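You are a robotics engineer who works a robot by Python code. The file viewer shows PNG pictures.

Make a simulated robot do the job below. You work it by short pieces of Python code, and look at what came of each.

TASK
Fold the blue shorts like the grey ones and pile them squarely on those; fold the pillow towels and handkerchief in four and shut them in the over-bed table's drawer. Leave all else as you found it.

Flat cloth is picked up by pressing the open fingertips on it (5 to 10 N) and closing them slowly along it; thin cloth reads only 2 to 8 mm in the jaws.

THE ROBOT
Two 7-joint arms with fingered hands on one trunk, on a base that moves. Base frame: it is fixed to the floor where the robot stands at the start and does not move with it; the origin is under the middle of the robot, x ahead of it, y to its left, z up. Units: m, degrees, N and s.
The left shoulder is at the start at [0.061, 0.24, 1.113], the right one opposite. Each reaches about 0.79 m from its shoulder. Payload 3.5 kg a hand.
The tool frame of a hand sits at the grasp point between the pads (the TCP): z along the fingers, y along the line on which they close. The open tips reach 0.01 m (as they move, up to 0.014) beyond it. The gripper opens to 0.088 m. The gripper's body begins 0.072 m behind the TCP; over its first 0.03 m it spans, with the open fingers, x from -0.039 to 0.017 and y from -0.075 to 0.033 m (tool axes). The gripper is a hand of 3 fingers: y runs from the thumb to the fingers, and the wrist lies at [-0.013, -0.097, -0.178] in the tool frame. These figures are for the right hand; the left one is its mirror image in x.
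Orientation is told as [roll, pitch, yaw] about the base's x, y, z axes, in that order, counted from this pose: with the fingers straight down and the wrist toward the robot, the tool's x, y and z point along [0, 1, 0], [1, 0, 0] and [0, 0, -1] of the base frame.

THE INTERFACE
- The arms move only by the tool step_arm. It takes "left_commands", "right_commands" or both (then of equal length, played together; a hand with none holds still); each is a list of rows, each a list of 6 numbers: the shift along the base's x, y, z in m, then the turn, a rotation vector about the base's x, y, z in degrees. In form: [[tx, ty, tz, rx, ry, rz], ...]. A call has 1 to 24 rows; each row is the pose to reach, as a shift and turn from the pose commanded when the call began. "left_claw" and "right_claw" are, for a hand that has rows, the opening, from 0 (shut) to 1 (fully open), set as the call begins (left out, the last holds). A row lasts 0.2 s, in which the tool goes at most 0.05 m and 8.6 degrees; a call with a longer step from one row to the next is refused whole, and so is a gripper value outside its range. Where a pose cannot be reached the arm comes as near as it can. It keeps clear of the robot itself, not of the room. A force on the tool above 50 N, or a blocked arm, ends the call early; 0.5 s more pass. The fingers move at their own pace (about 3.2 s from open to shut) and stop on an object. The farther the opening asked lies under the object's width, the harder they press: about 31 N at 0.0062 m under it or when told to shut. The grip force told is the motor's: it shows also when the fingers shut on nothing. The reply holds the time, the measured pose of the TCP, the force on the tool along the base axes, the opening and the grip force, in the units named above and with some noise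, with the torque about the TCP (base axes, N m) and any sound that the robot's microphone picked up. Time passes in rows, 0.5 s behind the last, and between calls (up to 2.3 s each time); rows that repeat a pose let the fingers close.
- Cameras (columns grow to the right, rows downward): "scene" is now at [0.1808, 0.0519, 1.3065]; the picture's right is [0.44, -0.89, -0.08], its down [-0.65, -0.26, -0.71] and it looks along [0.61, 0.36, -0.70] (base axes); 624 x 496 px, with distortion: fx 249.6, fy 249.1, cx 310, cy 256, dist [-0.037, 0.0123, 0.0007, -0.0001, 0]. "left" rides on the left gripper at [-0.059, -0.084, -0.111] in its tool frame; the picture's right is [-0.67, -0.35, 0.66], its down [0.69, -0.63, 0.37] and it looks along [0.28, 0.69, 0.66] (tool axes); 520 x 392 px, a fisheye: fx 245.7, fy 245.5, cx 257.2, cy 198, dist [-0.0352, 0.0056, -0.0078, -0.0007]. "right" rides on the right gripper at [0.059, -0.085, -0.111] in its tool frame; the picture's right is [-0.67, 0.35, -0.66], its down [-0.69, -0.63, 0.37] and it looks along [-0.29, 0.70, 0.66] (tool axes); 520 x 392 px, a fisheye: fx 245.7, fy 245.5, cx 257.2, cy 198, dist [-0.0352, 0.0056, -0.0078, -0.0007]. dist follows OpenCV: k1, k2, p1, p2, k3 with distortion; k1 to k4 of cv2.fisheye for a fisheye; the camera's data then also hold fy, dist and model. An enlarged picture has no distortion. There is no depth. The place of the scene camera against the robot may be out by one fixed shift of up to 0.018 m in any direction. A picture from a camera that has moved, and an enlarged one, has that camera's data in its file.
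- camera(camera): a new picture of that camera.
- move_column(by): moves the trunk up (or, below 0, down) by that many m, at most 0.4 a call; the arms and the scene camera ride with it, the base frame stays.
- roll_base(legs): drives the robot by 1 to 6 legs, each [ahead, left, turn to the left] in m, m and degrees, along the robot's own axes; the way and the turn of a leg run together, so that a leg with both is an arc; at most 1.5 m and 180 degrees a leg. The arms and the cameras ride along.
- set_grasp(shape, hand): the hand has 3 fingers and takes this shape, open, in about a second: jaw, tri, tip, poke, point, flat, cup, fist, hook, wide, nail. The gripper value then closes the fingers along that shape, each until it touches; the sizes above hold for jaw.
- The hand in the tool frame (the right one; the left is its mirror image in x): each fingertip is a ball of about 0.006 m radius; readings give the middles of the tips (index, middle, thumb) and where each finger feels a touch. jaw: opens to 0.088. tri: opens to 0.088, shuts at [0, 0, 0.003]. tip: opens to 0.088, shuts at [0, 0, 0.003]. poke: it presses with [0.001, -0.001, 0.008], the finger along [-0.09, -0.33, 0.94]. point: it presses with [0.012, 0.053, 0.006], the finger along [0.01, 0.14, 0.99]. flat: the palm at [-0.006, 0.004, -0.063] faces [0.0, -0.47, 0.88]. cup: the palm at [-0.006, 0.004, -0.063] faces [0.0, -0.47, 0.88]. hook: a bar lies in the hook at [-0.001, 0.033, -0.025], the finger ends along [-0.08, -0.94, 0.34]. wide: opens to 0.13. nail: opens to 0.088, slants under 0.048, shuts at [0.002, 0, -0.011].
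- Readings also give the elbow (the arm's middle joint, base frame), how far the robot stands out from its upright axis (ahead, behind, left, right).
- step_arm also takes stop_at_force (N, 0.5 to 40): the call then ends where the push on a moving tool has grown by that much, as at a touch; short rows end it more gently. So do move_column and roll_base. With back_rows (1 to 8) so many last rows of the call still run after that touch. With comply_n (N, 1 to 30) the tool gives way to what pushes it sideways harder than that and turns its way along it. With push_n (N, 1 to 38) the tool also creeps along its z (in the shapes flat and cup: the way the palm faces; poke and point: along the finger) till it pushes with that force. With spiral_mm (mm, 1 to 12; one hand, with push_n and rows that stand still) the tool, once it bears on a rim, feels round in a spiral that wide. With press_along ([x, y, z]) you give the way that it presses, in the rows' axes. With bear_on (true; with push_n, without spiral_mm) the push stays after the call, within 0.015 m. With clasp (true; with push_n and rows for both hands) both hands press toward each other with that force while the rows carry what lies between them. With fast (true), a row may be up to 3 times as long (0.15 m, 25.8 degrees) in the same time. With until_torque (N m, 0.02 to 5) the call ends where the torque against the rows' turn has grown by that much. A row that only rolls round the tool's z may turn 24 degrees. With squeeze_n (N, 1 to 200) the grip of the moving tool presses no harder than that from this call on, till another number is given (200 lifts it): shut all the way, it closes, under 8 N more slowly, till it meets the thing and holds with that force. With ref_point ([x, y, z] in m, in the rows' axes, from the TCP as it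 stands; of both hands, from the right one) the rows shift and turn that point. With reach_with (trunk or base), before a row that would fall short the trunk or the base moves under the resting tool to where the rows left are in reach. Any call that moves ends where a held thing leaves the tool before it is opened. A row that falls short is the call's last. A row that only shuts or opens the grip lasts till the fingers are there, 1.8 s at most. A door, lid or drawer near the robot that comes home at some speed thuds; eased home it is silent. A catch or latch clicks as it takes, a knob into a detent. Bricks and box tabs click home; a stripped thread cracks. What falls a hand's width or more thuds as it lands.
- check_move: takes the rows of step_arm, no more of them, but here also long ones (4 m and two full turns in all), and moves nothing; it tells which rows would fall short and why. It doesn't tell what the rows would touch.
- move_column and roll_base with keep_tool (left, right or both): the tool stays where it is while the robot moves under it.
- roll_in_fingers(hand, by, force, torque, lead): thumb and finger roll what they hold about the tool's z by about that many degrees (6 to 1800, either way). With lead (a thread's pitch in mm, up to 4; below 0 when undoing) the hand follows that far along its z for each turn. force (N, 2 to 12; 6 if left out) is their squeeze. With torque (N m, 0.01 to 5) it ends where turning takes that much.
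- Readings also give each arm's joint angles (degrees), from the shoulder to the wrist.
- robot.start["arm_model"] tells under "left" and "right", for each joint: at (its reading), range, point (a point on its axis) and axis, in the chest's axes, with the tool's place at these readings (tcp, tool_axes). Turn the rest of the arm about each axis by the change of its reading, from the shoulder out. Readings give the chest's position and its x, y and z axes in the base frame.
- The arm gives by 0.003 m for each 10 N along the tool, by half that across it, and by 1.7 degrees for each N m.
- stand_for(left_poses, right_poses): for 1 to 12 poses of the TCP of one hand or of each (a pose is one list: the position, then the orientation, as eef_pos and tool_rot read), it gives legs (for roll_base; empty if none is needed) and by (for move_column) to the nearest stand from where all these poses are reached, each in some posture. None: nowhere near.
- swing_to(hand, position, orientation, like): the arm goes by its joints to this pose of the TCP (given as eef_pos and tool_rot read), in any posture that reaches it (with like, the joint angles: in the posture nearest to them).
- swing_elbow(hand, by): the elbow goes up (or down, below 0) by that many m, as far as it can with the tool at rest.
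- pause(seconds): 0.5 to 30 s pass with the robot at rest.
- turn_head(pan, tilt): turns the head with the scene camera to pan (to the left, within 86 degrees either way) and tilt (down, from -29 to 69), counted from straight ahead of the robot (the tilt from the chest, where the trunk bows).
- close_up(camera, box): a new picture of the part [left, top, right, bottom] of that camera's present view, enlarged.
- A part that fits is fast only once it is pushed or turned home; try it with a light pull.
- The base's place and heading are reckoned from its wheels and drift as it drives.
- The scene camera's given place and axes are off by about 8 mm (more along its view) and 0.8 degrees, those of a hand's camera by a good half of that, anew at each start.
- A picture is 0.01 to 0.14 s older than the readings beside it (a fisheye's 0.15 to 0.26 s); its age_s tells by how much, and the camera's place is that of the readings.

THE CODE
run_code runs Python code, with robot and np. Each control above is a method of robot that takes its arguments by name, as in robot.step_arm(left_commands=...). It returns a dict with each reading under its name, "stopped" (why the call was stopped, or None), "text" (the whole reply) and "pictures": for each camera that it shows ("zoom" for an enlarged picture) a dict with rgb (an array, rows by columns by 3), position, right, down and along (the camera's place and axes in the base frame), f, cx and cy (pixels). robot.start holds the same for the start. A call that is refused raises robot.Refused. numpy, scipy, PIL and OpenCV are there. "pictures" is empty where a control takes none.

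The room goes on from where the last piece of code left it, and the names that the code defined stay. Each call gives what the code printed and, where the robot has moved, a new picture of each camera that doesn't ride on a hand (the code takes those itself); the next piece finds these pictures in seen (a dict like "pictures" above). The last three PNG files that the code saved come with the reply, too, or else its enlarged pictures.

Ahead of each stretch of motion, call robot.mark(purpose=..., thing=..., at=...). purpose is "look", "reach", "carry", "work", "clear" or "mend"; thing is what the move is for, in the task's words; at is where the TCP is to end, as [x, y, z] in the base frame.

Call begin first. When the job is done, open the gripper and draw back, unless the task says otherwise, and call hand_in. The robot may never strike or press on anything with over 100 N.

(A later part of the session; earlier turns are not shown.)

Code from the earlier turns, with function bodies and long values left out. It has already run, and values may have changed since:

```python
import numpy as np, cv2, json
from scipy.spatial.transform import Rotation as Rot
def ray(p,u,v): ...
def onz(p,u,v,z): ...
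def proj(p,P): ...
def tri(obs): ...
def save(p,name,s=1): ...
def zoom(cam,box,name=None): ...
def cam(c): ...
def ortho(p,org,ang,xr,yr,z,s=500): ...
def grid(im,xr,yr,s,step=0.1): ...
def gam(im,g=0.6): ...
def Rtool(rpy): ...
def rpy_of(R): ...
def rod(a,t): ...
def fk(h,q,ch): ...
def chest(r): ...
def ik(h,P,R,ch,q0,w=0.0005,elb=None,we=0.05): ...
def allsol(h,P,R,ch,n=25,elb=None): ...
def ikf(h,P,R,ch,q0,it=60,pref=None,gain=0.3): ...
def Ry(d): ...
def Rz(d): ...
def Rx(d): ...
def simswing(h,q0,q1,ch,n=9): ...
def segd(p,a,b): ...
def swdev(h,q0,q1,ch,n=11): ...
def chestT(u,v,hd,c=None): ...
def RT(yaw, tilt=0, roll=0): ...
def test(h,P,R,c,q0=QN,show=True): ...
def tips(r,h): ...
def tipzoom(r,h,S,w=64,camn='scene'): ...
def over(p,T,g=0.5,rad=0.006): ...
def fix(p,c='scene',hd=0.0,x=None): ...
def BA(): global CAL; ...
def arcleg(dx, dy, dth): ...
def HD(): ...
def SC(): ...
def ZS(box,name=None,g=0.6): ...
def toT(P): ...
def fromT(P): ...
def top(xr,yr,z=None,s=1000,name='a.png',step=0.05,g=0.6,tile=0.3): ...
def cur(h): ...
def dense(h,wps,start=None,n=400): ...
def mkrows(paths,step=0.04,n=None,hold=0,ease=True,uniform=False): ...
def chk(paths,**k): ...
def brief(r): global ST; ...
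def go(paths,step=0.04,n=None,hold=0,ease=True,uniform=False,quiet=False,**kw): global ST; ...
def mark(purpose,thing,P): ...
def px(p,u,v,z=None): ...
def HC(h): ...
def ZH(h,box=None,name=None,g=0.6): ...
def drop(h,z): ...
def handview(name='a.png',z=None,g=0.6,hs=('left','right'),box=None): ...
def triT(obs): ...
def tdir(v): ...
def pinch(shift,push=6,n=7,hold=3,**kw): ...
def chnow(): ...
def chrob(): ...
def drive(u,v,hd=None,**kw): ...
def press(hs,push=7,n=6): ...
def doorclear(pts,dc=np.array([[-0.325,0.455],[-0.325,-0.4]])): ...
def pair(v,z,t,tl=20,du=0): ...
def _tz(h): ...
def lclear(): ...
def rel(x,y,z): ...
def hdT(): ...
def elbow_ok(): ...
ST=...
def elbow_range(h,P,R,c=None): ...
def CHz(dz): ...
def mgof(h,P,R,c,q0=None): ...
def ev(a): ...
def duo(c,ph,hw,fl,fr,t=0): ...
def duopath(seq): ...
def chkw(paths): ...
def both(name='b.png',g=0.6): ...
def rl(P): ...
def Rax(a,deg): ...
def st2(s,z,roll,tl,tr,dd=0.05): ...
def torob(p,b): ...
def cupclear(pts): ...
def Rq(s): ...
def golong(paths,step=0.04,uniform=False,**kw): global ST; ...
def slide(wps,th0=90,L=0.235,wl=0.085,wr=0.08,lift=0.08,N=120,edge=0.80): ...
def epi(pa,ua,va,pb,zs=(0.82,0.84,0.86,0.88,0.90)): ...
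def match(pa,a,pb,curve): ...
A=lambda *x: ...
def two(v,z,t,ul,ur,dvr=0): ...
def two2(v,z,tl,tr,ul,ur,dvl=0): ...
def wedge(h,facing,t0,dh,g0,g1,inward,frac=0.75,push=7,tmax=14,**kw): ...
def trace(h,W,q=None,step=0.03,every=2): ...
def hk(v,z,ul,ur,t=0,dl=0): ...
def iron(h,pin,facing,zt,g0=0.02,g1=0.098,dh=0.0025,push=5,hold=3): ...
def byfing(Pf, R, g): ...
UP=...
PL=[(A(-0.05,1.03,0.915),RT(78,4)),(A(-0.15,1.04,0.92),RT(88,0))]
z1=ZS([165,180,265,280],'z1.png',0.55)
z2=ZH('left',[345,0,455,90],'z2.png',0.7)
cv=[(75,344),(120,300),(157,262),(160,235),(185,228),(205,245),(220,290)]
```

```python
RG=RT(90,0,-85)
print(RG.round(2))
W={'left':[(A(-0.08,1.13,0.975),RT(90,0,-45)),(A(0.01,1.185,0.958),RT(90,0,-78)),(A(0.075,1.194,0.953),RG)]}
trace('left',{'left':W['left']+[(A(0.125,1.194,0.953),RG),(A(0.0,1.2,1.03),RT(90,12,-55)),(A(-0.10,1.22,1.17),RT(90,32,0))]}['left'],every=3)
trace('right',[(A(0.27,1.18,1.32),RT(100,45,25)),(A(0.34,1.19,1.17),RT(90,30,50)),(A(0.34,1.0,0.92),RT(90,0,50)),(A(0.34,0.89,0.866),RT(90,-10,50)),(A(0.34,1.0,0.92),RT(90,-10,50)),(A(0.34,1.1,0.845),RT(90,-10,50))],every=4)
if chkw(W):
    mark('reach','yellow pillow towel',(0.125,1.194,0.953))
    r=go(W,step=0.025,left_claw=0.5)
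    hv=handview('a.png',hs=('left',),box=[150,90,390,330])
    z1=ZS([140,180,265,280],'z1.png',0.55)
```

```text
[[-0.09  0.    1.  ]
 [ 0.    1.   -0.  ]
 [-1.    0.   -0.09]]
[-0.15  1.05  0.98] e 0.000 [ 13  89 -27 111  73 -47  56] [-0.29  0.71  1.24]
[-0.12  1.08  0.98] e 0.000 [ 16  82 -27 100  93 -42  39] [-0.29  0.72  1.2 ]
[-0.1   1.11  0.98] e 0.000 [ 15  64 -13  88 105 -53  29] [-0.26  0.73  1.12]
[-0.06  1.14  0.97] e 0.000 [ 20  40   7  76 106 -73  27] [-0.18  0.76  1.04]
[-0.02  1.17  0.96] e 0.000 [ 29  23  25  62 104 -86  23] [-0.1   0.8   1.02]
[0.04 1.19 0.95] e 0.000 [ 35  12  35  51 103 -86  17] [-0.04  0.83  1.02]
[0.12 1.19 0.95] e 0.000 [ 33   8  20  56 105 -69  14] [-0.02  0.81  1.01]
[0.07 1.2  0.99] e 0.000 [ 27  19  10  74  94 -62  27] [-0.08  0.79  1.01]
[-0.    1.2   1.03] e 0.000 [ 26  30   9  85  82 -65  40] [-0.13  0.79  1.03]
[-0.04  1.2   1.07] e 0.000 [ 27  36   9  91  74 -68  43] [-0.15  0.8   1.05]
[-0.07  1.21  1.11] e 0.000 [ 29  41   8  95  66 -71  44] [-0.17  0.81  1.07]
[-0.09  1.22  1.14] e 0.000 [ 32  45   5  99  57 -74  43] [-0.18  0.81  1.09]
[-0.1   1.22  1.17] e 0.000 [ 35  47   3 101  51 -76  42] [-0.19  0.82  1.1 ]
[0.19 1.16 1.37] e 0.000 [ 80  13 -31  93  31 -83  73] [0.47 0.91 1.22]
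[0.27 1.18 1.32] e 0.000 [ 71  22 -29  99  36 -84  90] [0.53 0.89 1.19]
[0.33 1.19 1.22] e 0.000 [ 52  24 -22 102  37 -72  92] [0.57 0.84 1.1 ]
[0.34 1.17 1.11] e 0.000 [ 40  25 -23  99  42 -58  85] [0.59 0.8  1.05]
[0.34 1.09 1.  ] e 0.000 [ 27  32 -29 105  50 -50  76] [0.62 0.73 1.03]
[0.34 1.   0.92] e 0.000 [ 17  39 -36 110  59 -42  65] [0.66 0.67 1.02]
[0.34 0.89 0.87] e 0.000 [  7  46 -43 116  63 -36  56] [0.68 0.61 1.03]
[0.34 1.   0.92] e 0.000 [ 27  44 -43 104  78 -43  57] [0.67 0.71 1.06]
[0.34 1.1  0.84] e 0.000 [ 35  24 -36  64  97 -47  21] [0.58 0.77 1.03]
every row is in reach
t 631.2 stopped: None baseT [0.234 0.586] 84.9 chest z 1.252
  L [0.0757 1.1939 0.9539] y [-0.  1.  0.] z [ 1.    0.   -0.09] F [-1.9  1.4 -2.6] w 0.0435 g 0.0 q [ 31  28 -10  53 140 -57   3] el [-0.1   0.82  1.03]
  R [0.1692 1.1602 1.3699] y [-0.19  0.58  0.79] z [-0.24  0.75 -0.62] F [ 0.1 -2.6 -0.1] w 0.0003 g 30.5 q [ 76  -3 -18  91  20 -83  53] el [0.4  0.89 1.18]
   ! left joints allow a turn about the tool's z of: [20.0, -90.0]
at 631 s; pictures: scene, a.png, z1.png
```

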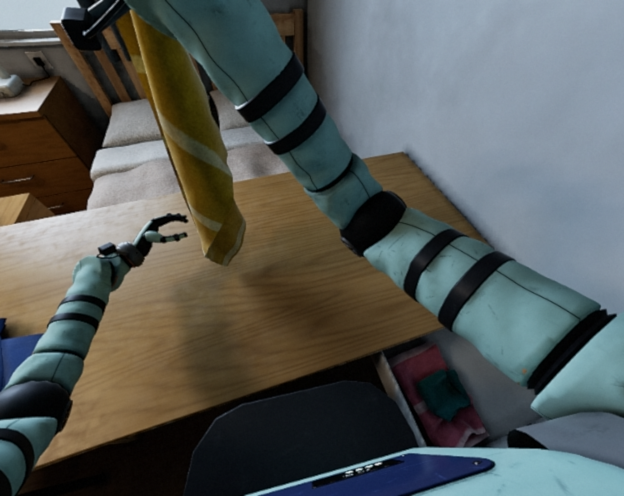

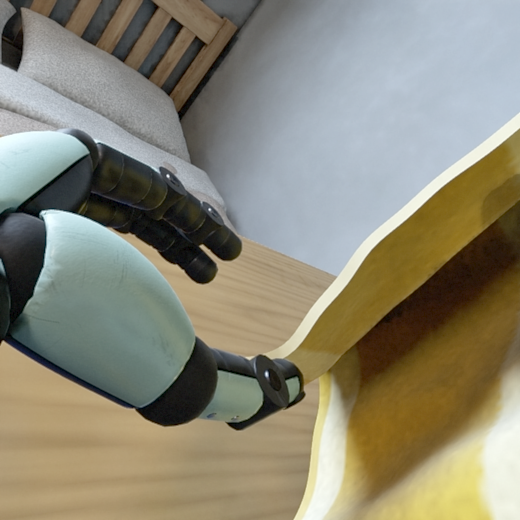

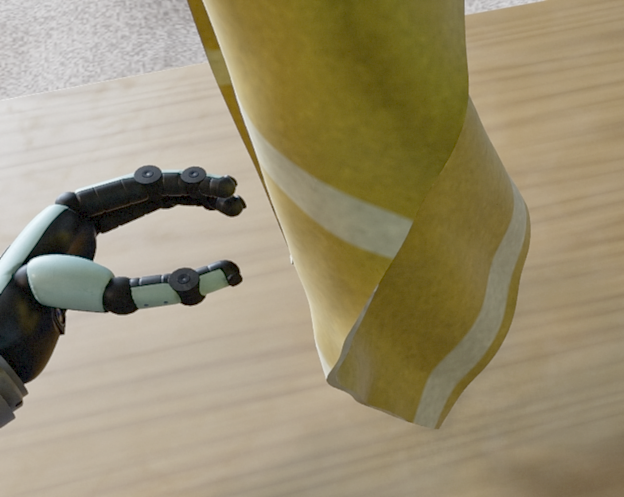

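```python
z1=ZS([165,180,240,255],'z1.png',0.55)
z2=ZH('left',[240,150,400,310],'z2.png',0.6)
for P in [(0.106,1.199,0.927),(0.111,1.19,0.952),(0.112,1.193,0.98),(0.113,1.195,1.01)]:
    print(P,proj(z2,fromT(np.array(P))[None])[0].round(),proj(z1,fromT(np.array(P))[None])[0].round())
```

```text
(0.106, 1.199, 0.927) [ 73. 324.] [293. 328.]
(0.111, 1.19, 0.952) [155. 298.] [285. 299.]
(0.112, 1.193, 0.98) [224. 222.] [261. 243.]
(0.113, 1.195, 1.01) [307. 137.] [234. 180.]
at 631 s; pictures: z1.png, z2.png
```

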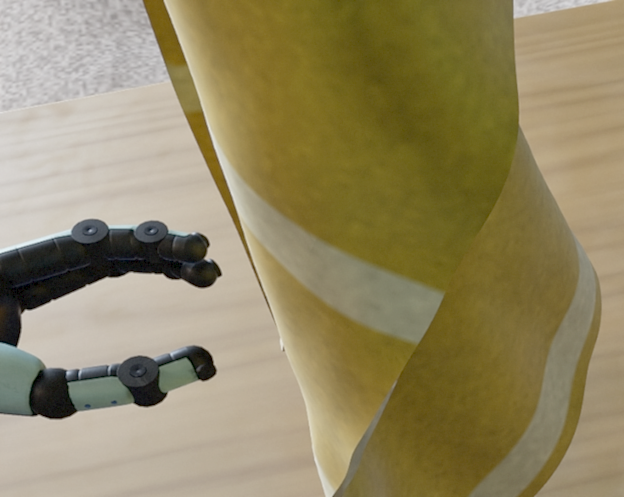

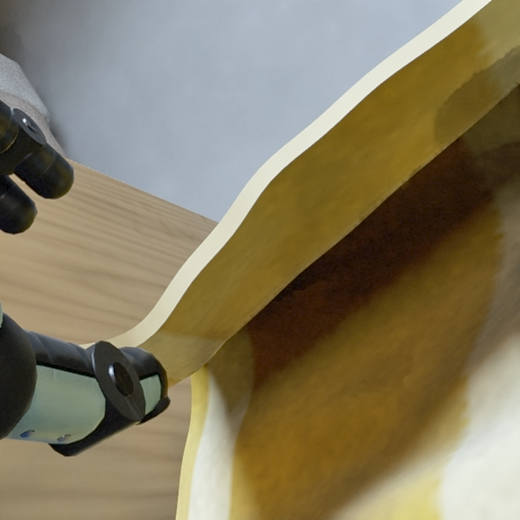

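```python
r=go({'left':[(A(0.121,1.189,0.953),None)]},step=0.012,quiet=True)
hv0=handview('a0.png',hs=('left',),box=[170,130,370,330])
r=robot.step_arm(left_commands=[[0]*6]*2,left_claw=0.0,squeeze_n=200); brief(r)
T=tips(ST,'left'); print([toT(t).round(4).tolist() for t in T], np.linalg.norm(T[:2].mean(0)-T[2]).round(4))
hv=handview('a.png',hs=('left',),box=[170,130,370,330])
```

```text
t 636.4 stopped: None baseT [0.234 0.586] 84.9 chest z 1.252
  L [0.1214 1.1888 0.9538] y [-0.  1.  0.] z [ 1.    0.   -0.09] F [-3.4  1.1 -3. ] w 0.0 g 30.9 q [ 30  25 -12  58 135 -50   3] el [-0.09  0.81  1.02]
  R [0.1694 1.16   1.37  ] y [-0.19  0.58  0.79] z [-0.24  0.75 -0.62] F [ 0.8 -3.  -0.1] w 0.0003 g 30.7 q [ 76  -3 -18  91  20 -83  53] el [0.41 0.89 1.18]
   ! left_mean force: [-2.15, 3.12, -4.96]
   ! right_mean force: [-1.17, -2.69, -0.6]
   ! left joints allow a turn about the tool's z of: [30.0, -100.0]
[[0.1241, 1.1882, 0.9582], [0.1248, 1.1919, 0.9436], [0.1245, 1.1808, 0.9529]] 0.0095
at 637 s; pictures: scene, a0.png, a.png
```

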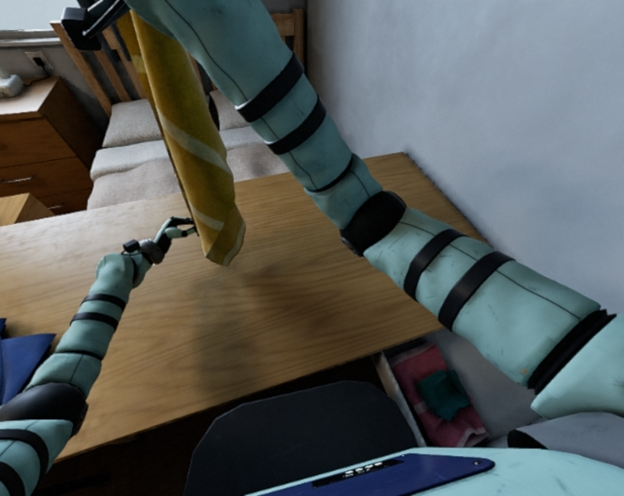

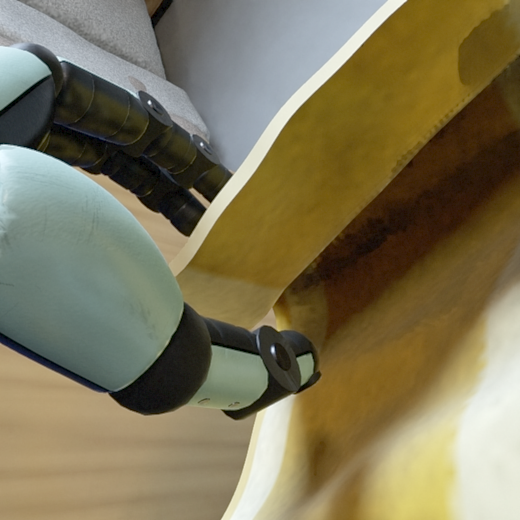

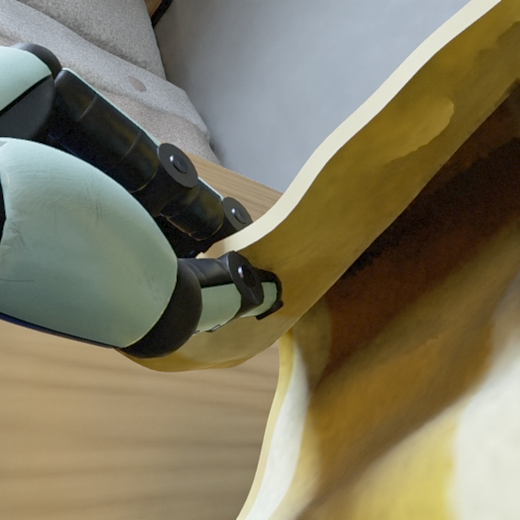

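```python
def RTr(f,t,ro): return RT(f,t)@Rot.from_euler('y',ro,degrees=True).as_matrix()
print(np.round(RTr(90,0,30)-RT(90,0,30),3).max(), RTr(90,30,50).round(2))
T=tips(ST,'right'); PR,RR=cur('right'); offR=RR.T@((toT(T[0])+toT(T[2]))/2-PR); print('offR',offR.round(4))
def rp(P,R): return (np.array(P)-R@offR,R)
def lev(c,th,hw,RLh,RRh):
    d=A(np.cos(np.radians(th)),0,np.sin(np.radians(th)))*hw
    return ((c-d,RLh),rp(c+d,RRh))
seq=[lev(A(0.135,1.19,1.20),60,0.218,RTr(90,10,-60),RTr(102,46,15)),lev(A(0.127,1.205,1.20),30,0.218,RTr(90,22,-30),RTr(95,38,35)),lev(A(0.122,1.215,1.17),0,0.22,RTr(90,32,0),RTr(90,30,50))]
pp=duopath(seq)
if chkw(pp):
    mark('work','yellow pillow towel',tuple(pp['right'][-1][0]))
    r=go(pp,step=0.025,uniform=True)
    both('b.png')
    z1=ZS([20,70,330,290],'z1.png',0.55)
```

```text
0.0 [[-0.64  0.   -0.77]
 [-0.38  0.87  0.32]
 [ 0.66  0.5  -0.56]]
offR [ 0.0054  0.0254 -0.0019]
every row is in reach
t 642.3 stopped: None baseT [0.234 0.586] 84.9 chest z 1.2519
  L [-0.0981  1.2149  1.1701] y [-0.    0.85  0.53] z [ 0.    0.53 -0.85] F [ 2.2 -0.1 -2.6] w 0.0 g 31.1 q [ 39  72 -22 103  52 -60  64] el [-0.25  0.8   1.2 ]
  R [0.3437 1.1954 1.1523] y [-0.    0.87  0.5 ] z [-0.77  0.32 -0.56] F [-5.7 -0.9  2.3] w 0.0003 g 31.1 q [ 43  18  -8  89  70 -55  34] el [0.55 0.81 1.06]
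   ! left joints allow a turn about the tool's z of: [260.0, -150.0]
   ! right joints allow a turn about the tool's z of: [130.0, -90.0]
at 643 s; pictures: scene, b.png, z1.png
```

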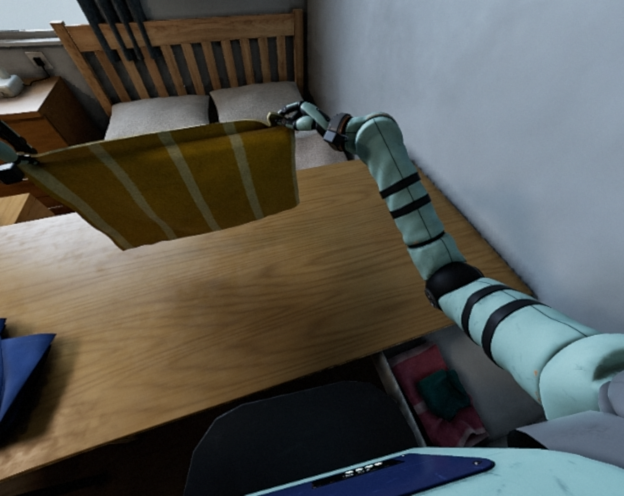

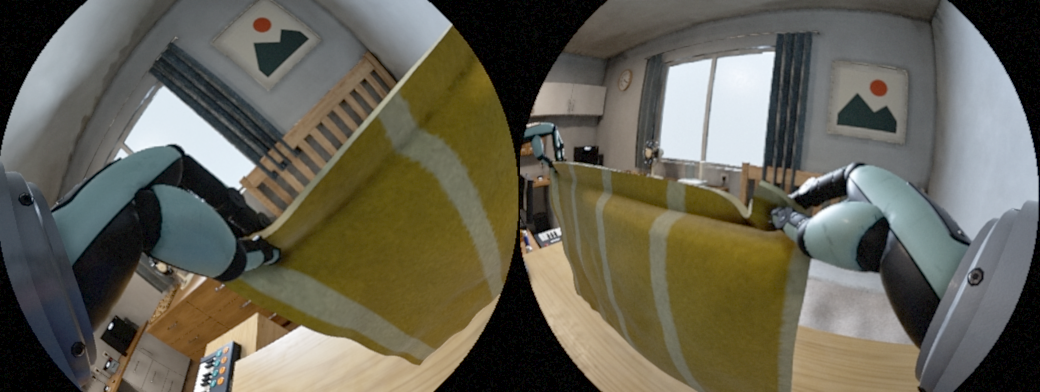

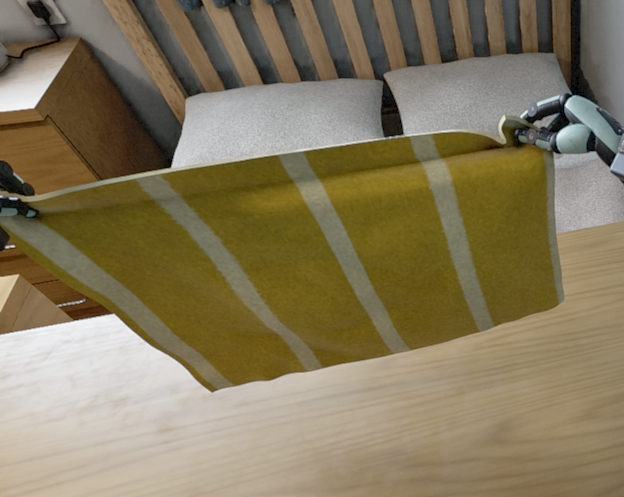

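```python
def yy(vl,zl,tl,vr,zr_,tr,ul=-0.097,ur=0.340): return ((A(ul,vl,zl),RT(90,tl)),(A(ur,vr,zr_),RTr(90,tr,50)))
pp=duopath([yy(1.195,1.115,27,1.195,1.08,25),yy(1.11,1.015,14,1.135,0.99,12),yy(0.99,0.915,0,1.04,0.905,0),yy(0.895,0.866,-10,0.953,0.866,-10)])
if chkw(pp):
    mark('work','yellow pillow towel',(0.34,0.953,0.866))
    r=go(pp,step=0.026)
    top((-0.3,0.5),(0.8,1.3),0.825,1300,'top.png')
    handview('a.png')
```

```text
every row is in reach
t 648.0 stopped: None baseT [0.234 0.586] 84.9 chest z 1.2521
  L [-0.0958  0.8938  0.8665] y [ 0.    0.98 -0.18] z [-0.   -0.18 -0.98] F [1.8 2.2 0.6] w 0.0 g 31.4 q [ -8  81 -30 130  45 -62  82] el [-0.3   0.65  1.19]
  R [0.3396 0.9512 0.8664] y [ 0.01  0.98 -0.18] z [-0.77 -0.11 -0.63] F [-5.5 -0.7  1.7] w 0.0 g 30.7 q [  1  18 -18 109  66 -67  52] el [0.56 0.6  0.96]
   ! left joints allow a turn about the tool's z of: [30.0, -60.0]
   ! right joints allow a turn about the tool's z of: [80.0, -270.0]
at 648 s; pictures: scene, top.png, a.png
```

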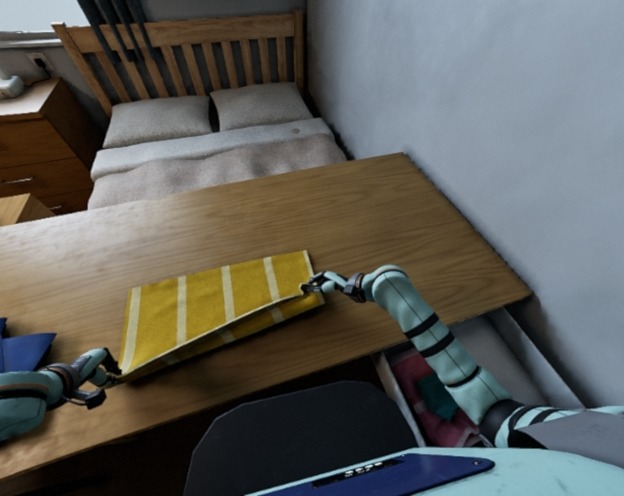

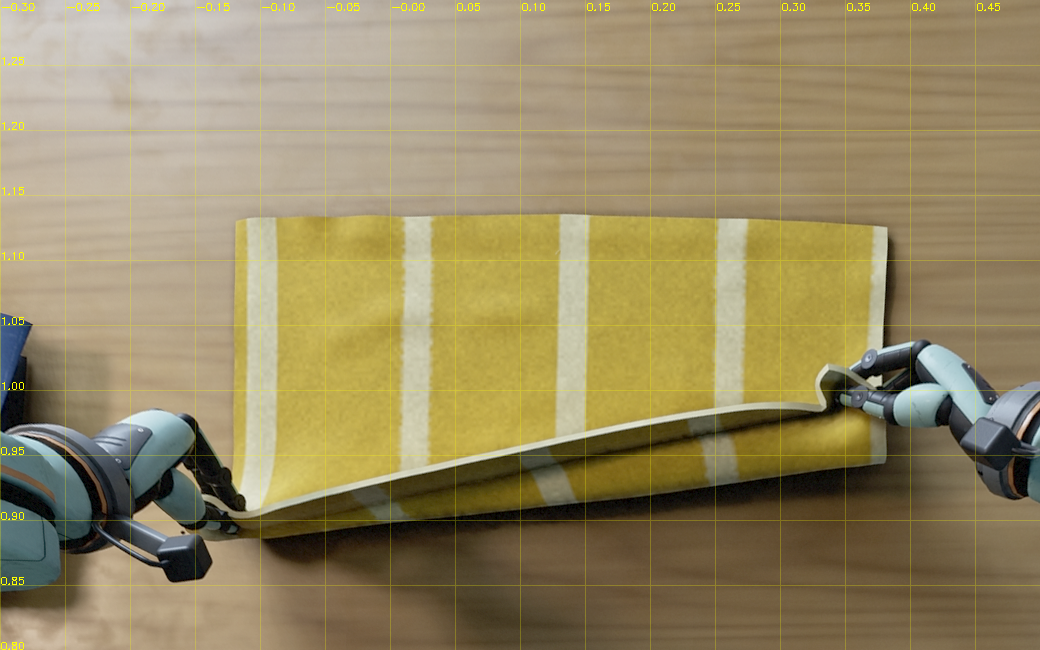

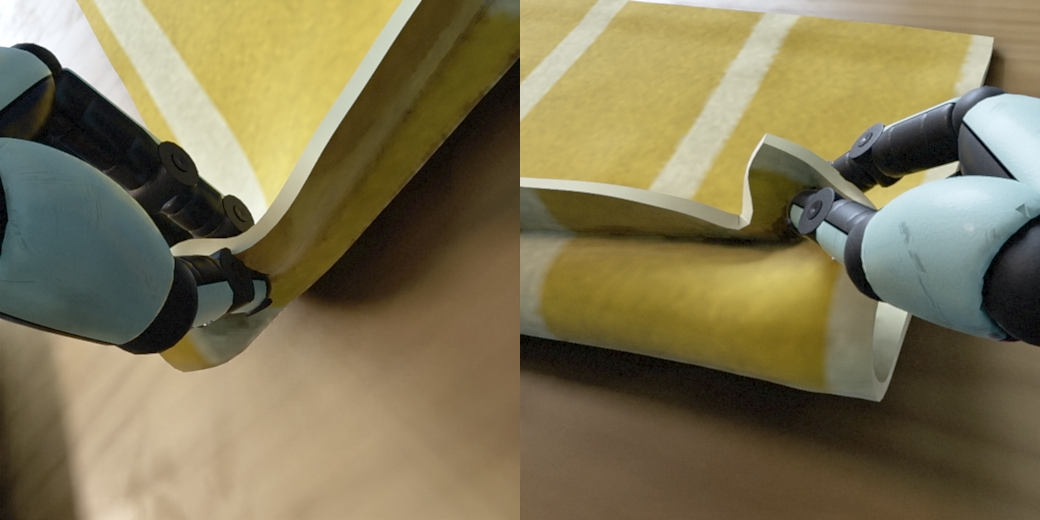

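```python
pp=duopath([yy(0.935,0.90,-10,0.98,0.883,-10,-0.096,0.340),yy(0.995,0.915,-10,1.012,0.887,-10,-0.095,0.341),yy(1.06,0.895,-10,1.048,0.874,-10,-0.094,0.342),yy(1.097,0.864,-10,1.069,0.857,-10,-0.093,0.343),yy(1.105,0.843,-10,1.075,0.847,-10,-0.093,0.343)])
if chkw(pp):
    mark('work','yellow pillow towel',(0.343,1.075,0.847))
    r=go(pp,n=16,uniform=True)
    top((-0.3,0.5),(0.9,1.3),0.83,1300,'top.png')
    handview('a.png')
```

```text
every row is in reach
t 651.7 stopped: None baseT [0.234 0.586] 84.9 chest z 1.2518
  L [-0.094   1.1063  0.8426] y [ 0.    0.99 -0.17] z [ 0.   -0.17 -0.99] F [ 1.4 -0.2  2. ] w 0.0 g 31.1 q [ 28  58 -39  86  64 -64  54] el [-0.22  0.79  1.11]
  R [0.3435 1.076  0.8471] y [ 0.    0.98 -0.18] z [-0.77 -0.11 -0.63] F [-4.4 -1.   3. ] w 0.0 g 31.3 q [ 22  14 -16  78  72 -62  40] el [0.55 0.72 0.98]
   ! left joints allow a turn about the tool's z of: [90.0, -120.0]
   ! right joints allow a turn about the tool's z of: [120.0, -70.0]
at 652 s; pictures: scene, top.png, a.png
```

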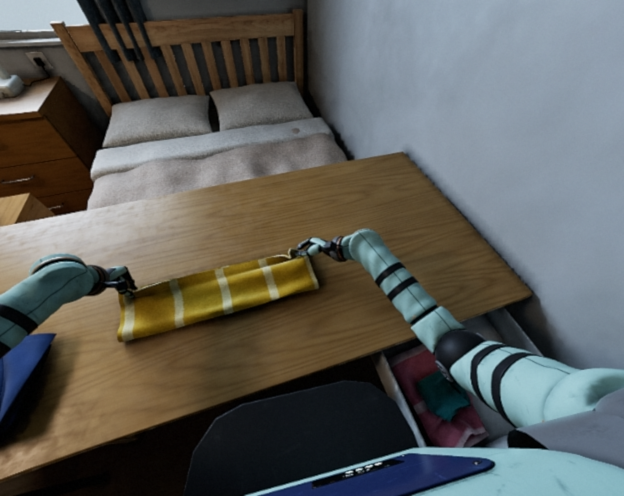

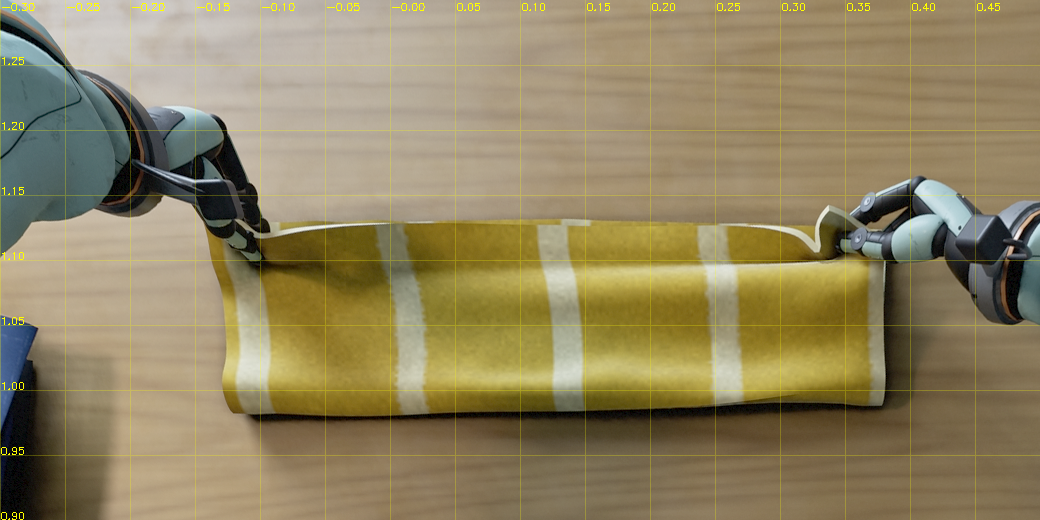

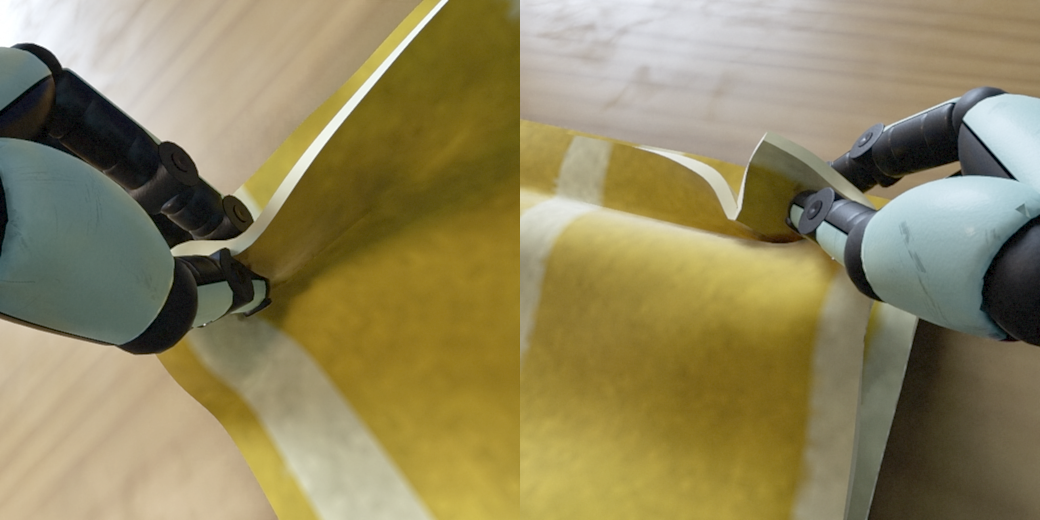

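```python
PLf,RL=cur('left'); PR,RR=cur('right')
r=go({'left':[(PLf+A(0.013,0,0.002),None)],'right':[(PR+A(0.012,0,0.002),None)]},n=3,quiet=True)
PLf,RL=cur('left'); PR,RR=cur('right')
W={'left':[(PLf+A(0,0.016,0.025),RT(87,-8)),(A(-0.095,1.11,0.905),RT(46,0)),(A(-0.098,1.076,0.885),RT(0,5))],'right':[(PR+A(0.04,0.014,0.018),RTr(90,-8,48)),(A(0.46,1.08,0.91),RTr(112,0,25)),(A(0.52,1.06,0.93),RT(140,8))]}
if chkw(W):
    mark('clear','yellow pillow towel',(-0.098,1.076,0.885))
    r=go({'left':[(PLf+A(0,0.01,0.0),None)],'right':[(PR+A(0.004,0.014,0.0),None)]},n=6,left_claw=0.34,right_claw=0.4,quiet=True)
    mark('reach','yellow pillow towel',(-0.098,1.076,0.835))
    r=go(W,step=0.02,uniform=True,left_claw=0.7)
    top((-0.3,0.5),(0.9,1.3),0.83,1300,'top.png')
    hv=handview('a.png',z=0.827,hs=('left',),box=[190,130,400,340])
```

```text
every row is in reach
t 660.0 stopped: None baseT [0.234 0.586] 84.9 chest z 1.2517
  L [-0.0973  1.0764  0.8849] y [ 1.   -0.    0.09] z [ 0.09 -0.   -1.  ] F [-2.   1.9  1.3] w 0.0612 g 0.0 q [ 33  56 -29  62 135 -95 -64] el [-0.21  0.81  1.12]
  R [0.52   1.0603 0.9301] y [-0.76  0.63  0.14] z [-0.11  0.09 -0.99] F [-0.9 -0.7  0.4] w 0.0352 g 0.0 q [ 24  38  -9  92  93 -83 -16] el [0.66 0.71 1.04]
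   ! left joints allow a turn about the tool's z of: [170.0, -240.0]
   ! right joints allow a turn about the tool's z of: [140.0, -220.0]
at 660 s; pictures: scene, top.png, a.png
```

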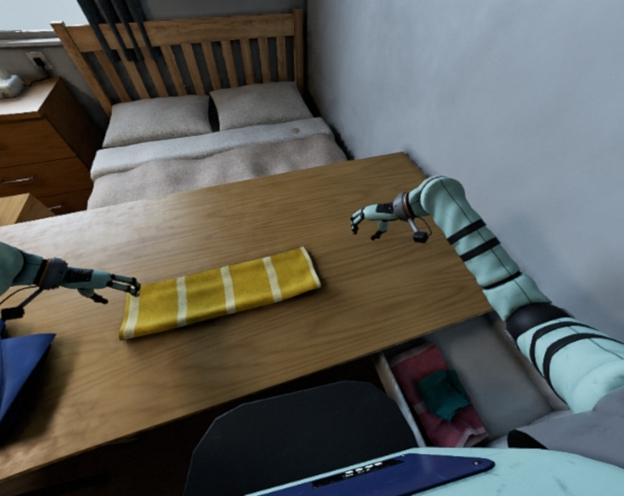

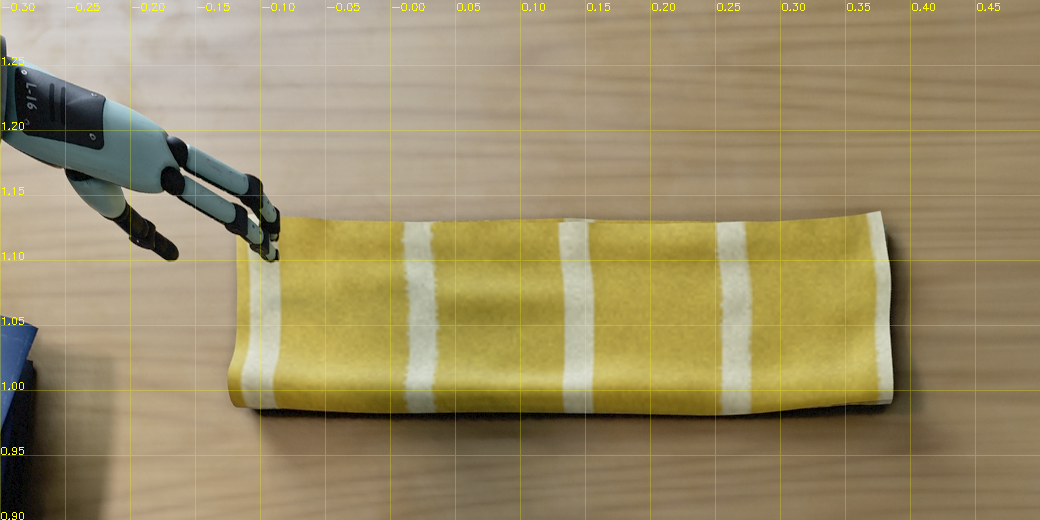

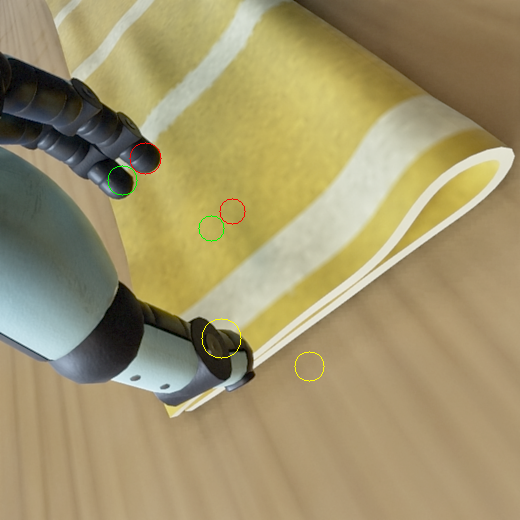

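```python
r=go({'left':[(A(-0.095,1.073,0.8365),RT(0,4.3))]},step=0.015,quiet=True)
press(['left'],8,5)
wedge('left',0,4.3,0.0058,0.075,0.018,1,frac=0.75,push=8)
hv0=handview('a0.png',hs=('left',))
PLf,RL=cur('left')
mark('work','yellow pillow towel',(0.345,1.073,0.85))
r=go({'left':[(PLf,None),(PLf+A(0,0,0.001),None),(PLf+A(0.001,0,0.012),None),(PLf+A(0.012,0,0.048),RT(0,16))]},n=8,uniform=True,ease=False)
T=tips(ST,'left'); print([toT(t).round(4).tolist() for t in T], np.linalg.norm(T[:2].mean(0)-T[2]).round(4))
hv=handview('a.png',hs=('left',),box=[170,130,410,370])
top((-0.3,0.5),(0.9,1.3),0.83,1300,'top.png')
```

```text
t 662.5 stopped: None baseT [0.234 0.586] 84.9 chest z 1.2518
  L [-0.0948  1.0724  0.8328] y [ 1.   -0.    0.08] z [ 0.08 -0.   -1.  ] F [-3.   0.1  6.9] w 0.062 g 0.1 q [ 32  50 -30  54 131 -92 -71] el [-0.19  0.81  1.09]
  R [0.5202 1.0597 0.9307] y [-0.76  0.63  0.14] z [-0.11  0.09 -0.99] F [-0.8 -1.2  1.2] w 0.0352 g 0.0 q [ 24  38  -9  92  94 -83 -16] el [0.66 0.71 1.04]
   ! left_mean force: [-1.26, 0.65, 3.6]
   ! left_touch: [-, -, [-0.0028, -0.0432, 0.0094]]
   ! right_mean force: [-1.3, -0.8, 0.97]
   ! left joints allow a turn about the tool's z of: [50.0, -60.0]
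left [[-0.0571, 1.0674, 0.8329], [-0.0587, 1.0808, 0.8325], [-0.132, 1.0722, 0.8267]]
t 665.6 stopped: None baseT [0.234 0.586] 84.9 chest z 1.2518
  L [-0.0738  1.0729  0.8365] y [ 0.97 -0.    0.24] z [ 0.24  0.   -0.97] F [-2.6  0.2  7.8] w 0.004 g 0.1 q [ 33  47 -26  48 138 -97 -75] el [-0.18  0.81  1.08]
  R [0.521  1.0593 0.9306] y [-0.76  0.63  0.14] z [-0.11  0.09 -0.99] F [-0.7 -0.6  1. ] w 0.0352 g 0.1 q [ 24  38  -9  92  94 -83 -16] el [0.66 0.71 1.04]
   ! left_mean force: [-3.34, 1.82, 7.43]
   ! left_touch: [-, -, [-0.0029, -0.0254, 0.0103]]
   ! right_mean force: [-0.78, -0.26, 0.96]
   ! left joints allow a turn about the tool's z of: [30.0, -60.0]
left [[-0.0719, 1.0667, 0.8338], [-0.0715, 1.0834, 0.8327], [-0.0931, 1.0735, 0.8286]] gap 0.0219
t 668.3 stopped: None baseT [0.234 0.586] 84.9 chest z 1.2517
  L [-0.0624  1.0727  0.8812] y [0.96 0.   0.28] z [ 0.28 -0.   -0.96] F [-2.3  1.  -0.8] w 0.0 g 31.2 q [ 31  51 -25  59 142 -97 -67] el [-0.2  0.8  1.1]
  R [0.5203 1.06   0.9305] y [-0.76  0.63  0.14] z [-0.11  0.09 -0.99] F [ 0.  -0.8  0.7] w 0.0352 g 0.0 q [ 24  38  -9  92  94 -83 -16] el [0.66 0.71 1.04]
   ! left joints allow a turn about the tool's z of: [170.0, -60.0]
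[[-0.0605, 1.0671, 0.8792], [-0.0621, 1.0813, 0.8769], [-0.0751, 1.0706, 0.8744]] 0.0147
at 668 s; pictures: scene, a0.png, a.png, top.png
```

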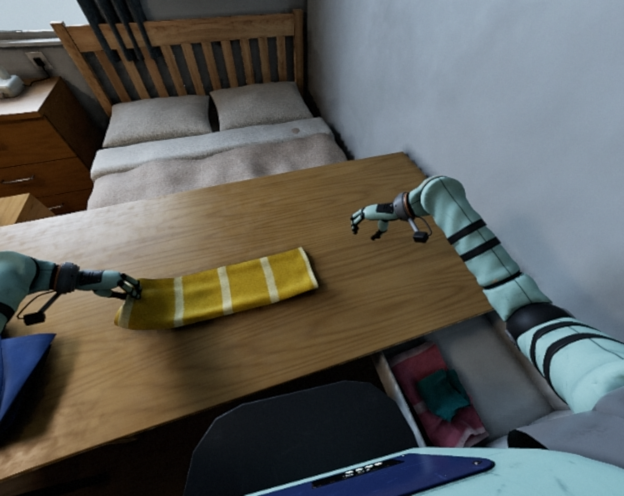

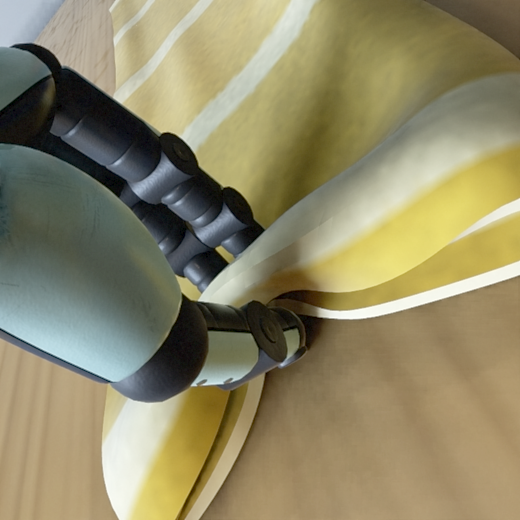

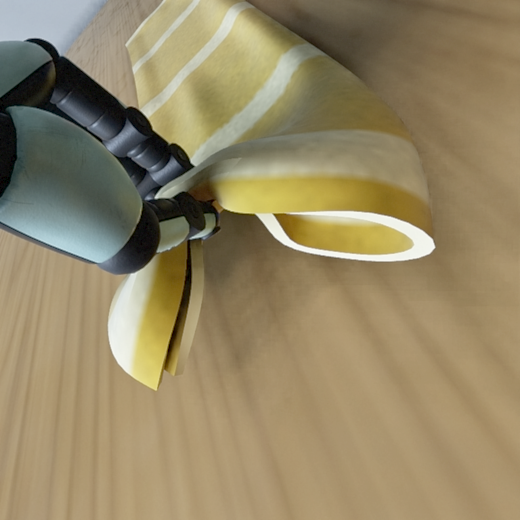

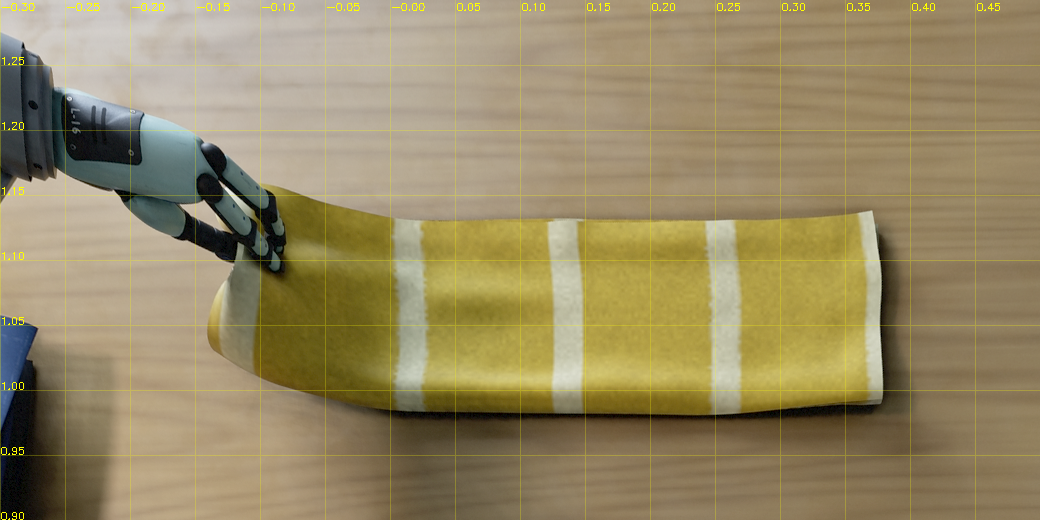

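```python
W={'left':[(A(-0.005,1.073,0.95),RT(0,14)),(A(0.10,1.073,0.985),RT(0,6)),(A(0.205,1.073,0.972),RT(0,-4)),(A(0.285,1.073,0.917),RT(0,-13)),(A(0.319,1.073,0.872),RT(0,-17)),(A(0.326,1.073,0.85),RT(0,-18))]}
if chkw(W):
    r=go(W,step=0.027)
    top((-0.0,0.5),(0.95,1.3),0.835,1800,'top.png')
    both('b.png')
```

```text
every row is in reach
t 672.9 stopped: None baseT [0.234 0.586] 84.9 chest z 1.2518
  L [0.3283 1.0726 0.8507] y [ 0.95 -0.   -0.31] z [-0.31  0.   -0.95] F [-2.  -0.3  5.8] w 0.0 g 31.4 q [ 64   6 -61  47  91 -76 -17] el [0.08 0.9  1.12]
  R [0.5217 1.0593 0.9303] y [-0.76  0.63  0.15] z [-0.11  0.09 -0.99] F [-0.2 -0.7  1.1] w 0.0352 g 0.1 q [ 24  38  -9  92  94 -83 -16] el [0.66 0.71 1.04]
   ! left joints allow a turn about the tool's z of: [10.0, -110.0]
at 673 s; pictures: scene, top.png, b.png
```

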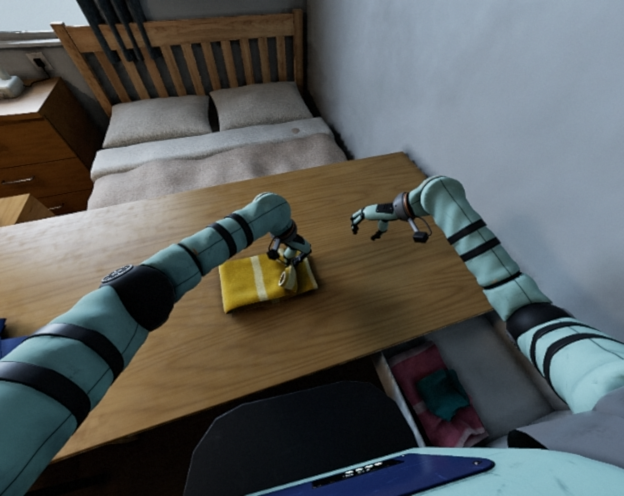

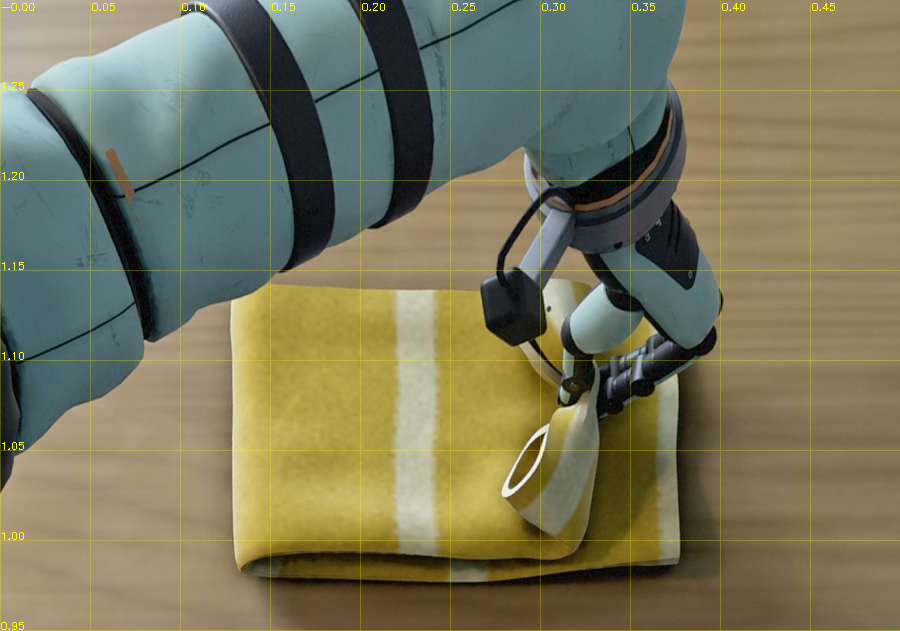

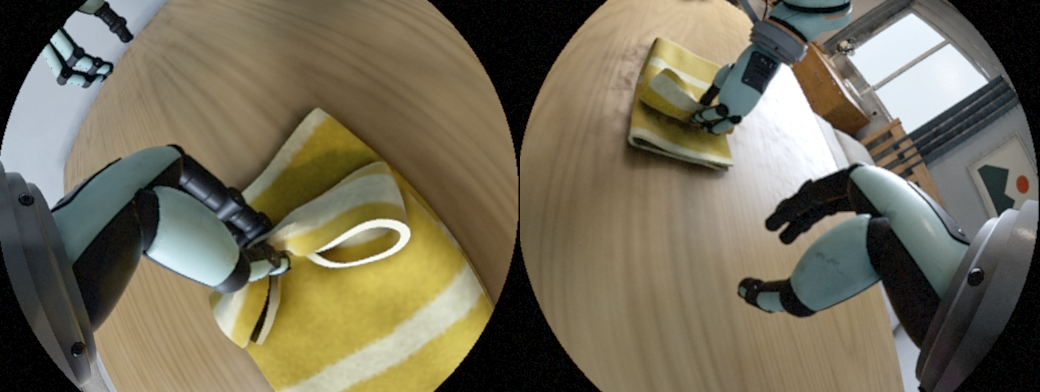

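```python
W={'left':[(A(0.331,1.073,0.849),RT(0,-8)),(A(0.34,1.072,0.849),RT(0,2)),(A(0.365,1.069,0.851),RT(0,9)),(A(0.389,1.066,0.853),RT(0,13)),(A(0.392,1.064,0.87),RT(0,14)),(A(0.36,1.06,0.925),RT(5,14))],
   'right':[(A(0.522,1.06,0.93),RT(146,8)),(A(0.525,1.06,0.93),RT(152,8)),(A(0.528,1.06,0.93),RT(158,8)),(A(0.53,1.062,0.93),RT(164,8)),(A(0.53,1.065,0.93),RT(170,8)),(A(0.53,1.065,0.93),RT(176,8))]}
if chkw(W):
    mark('clear','yellow pillow towel',(0.36,1.06,0.925))
    r=go(W,n=20,uniform=True,ease=False,left_claw=0.4)
    top((-0.0,0.5),(0.95,1.3),0.835,1800,'top.png')
    both('b.png')
```

```text
every row is in reach
t 678.4 stopped: None baseT [0.234 0.586] 84.9 chest z 1.2517
  L [0.3579 1.061  0.9239] y [0.97 0.08 0.24] z [ 0.24  0.02 -0.97] F [ 0.5 -0.3 -0.7] w 0.0355 g 0.0 q [ 51  17 -48  75  92 -59 -22] el [-0.01  0.88  1.07]
  R [0.5281 1.0653 0.9302] y [-0.99  0.07  0.13] z [-0.13  0.01 -0.99] F [-0.  -1.1  0.3] w 0.0352 g 0.1 q [  39   38  -16   67  122 -109  -44] el [0.65 0.78 1.08]
   ! left joints allow a turn about the tool's z of: [60.0, -100.0]
   ! right joints allow a turn about the tool's z of: [220.0, -180.0]
at 678 s; pictures: scene, top.png, b.png
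```

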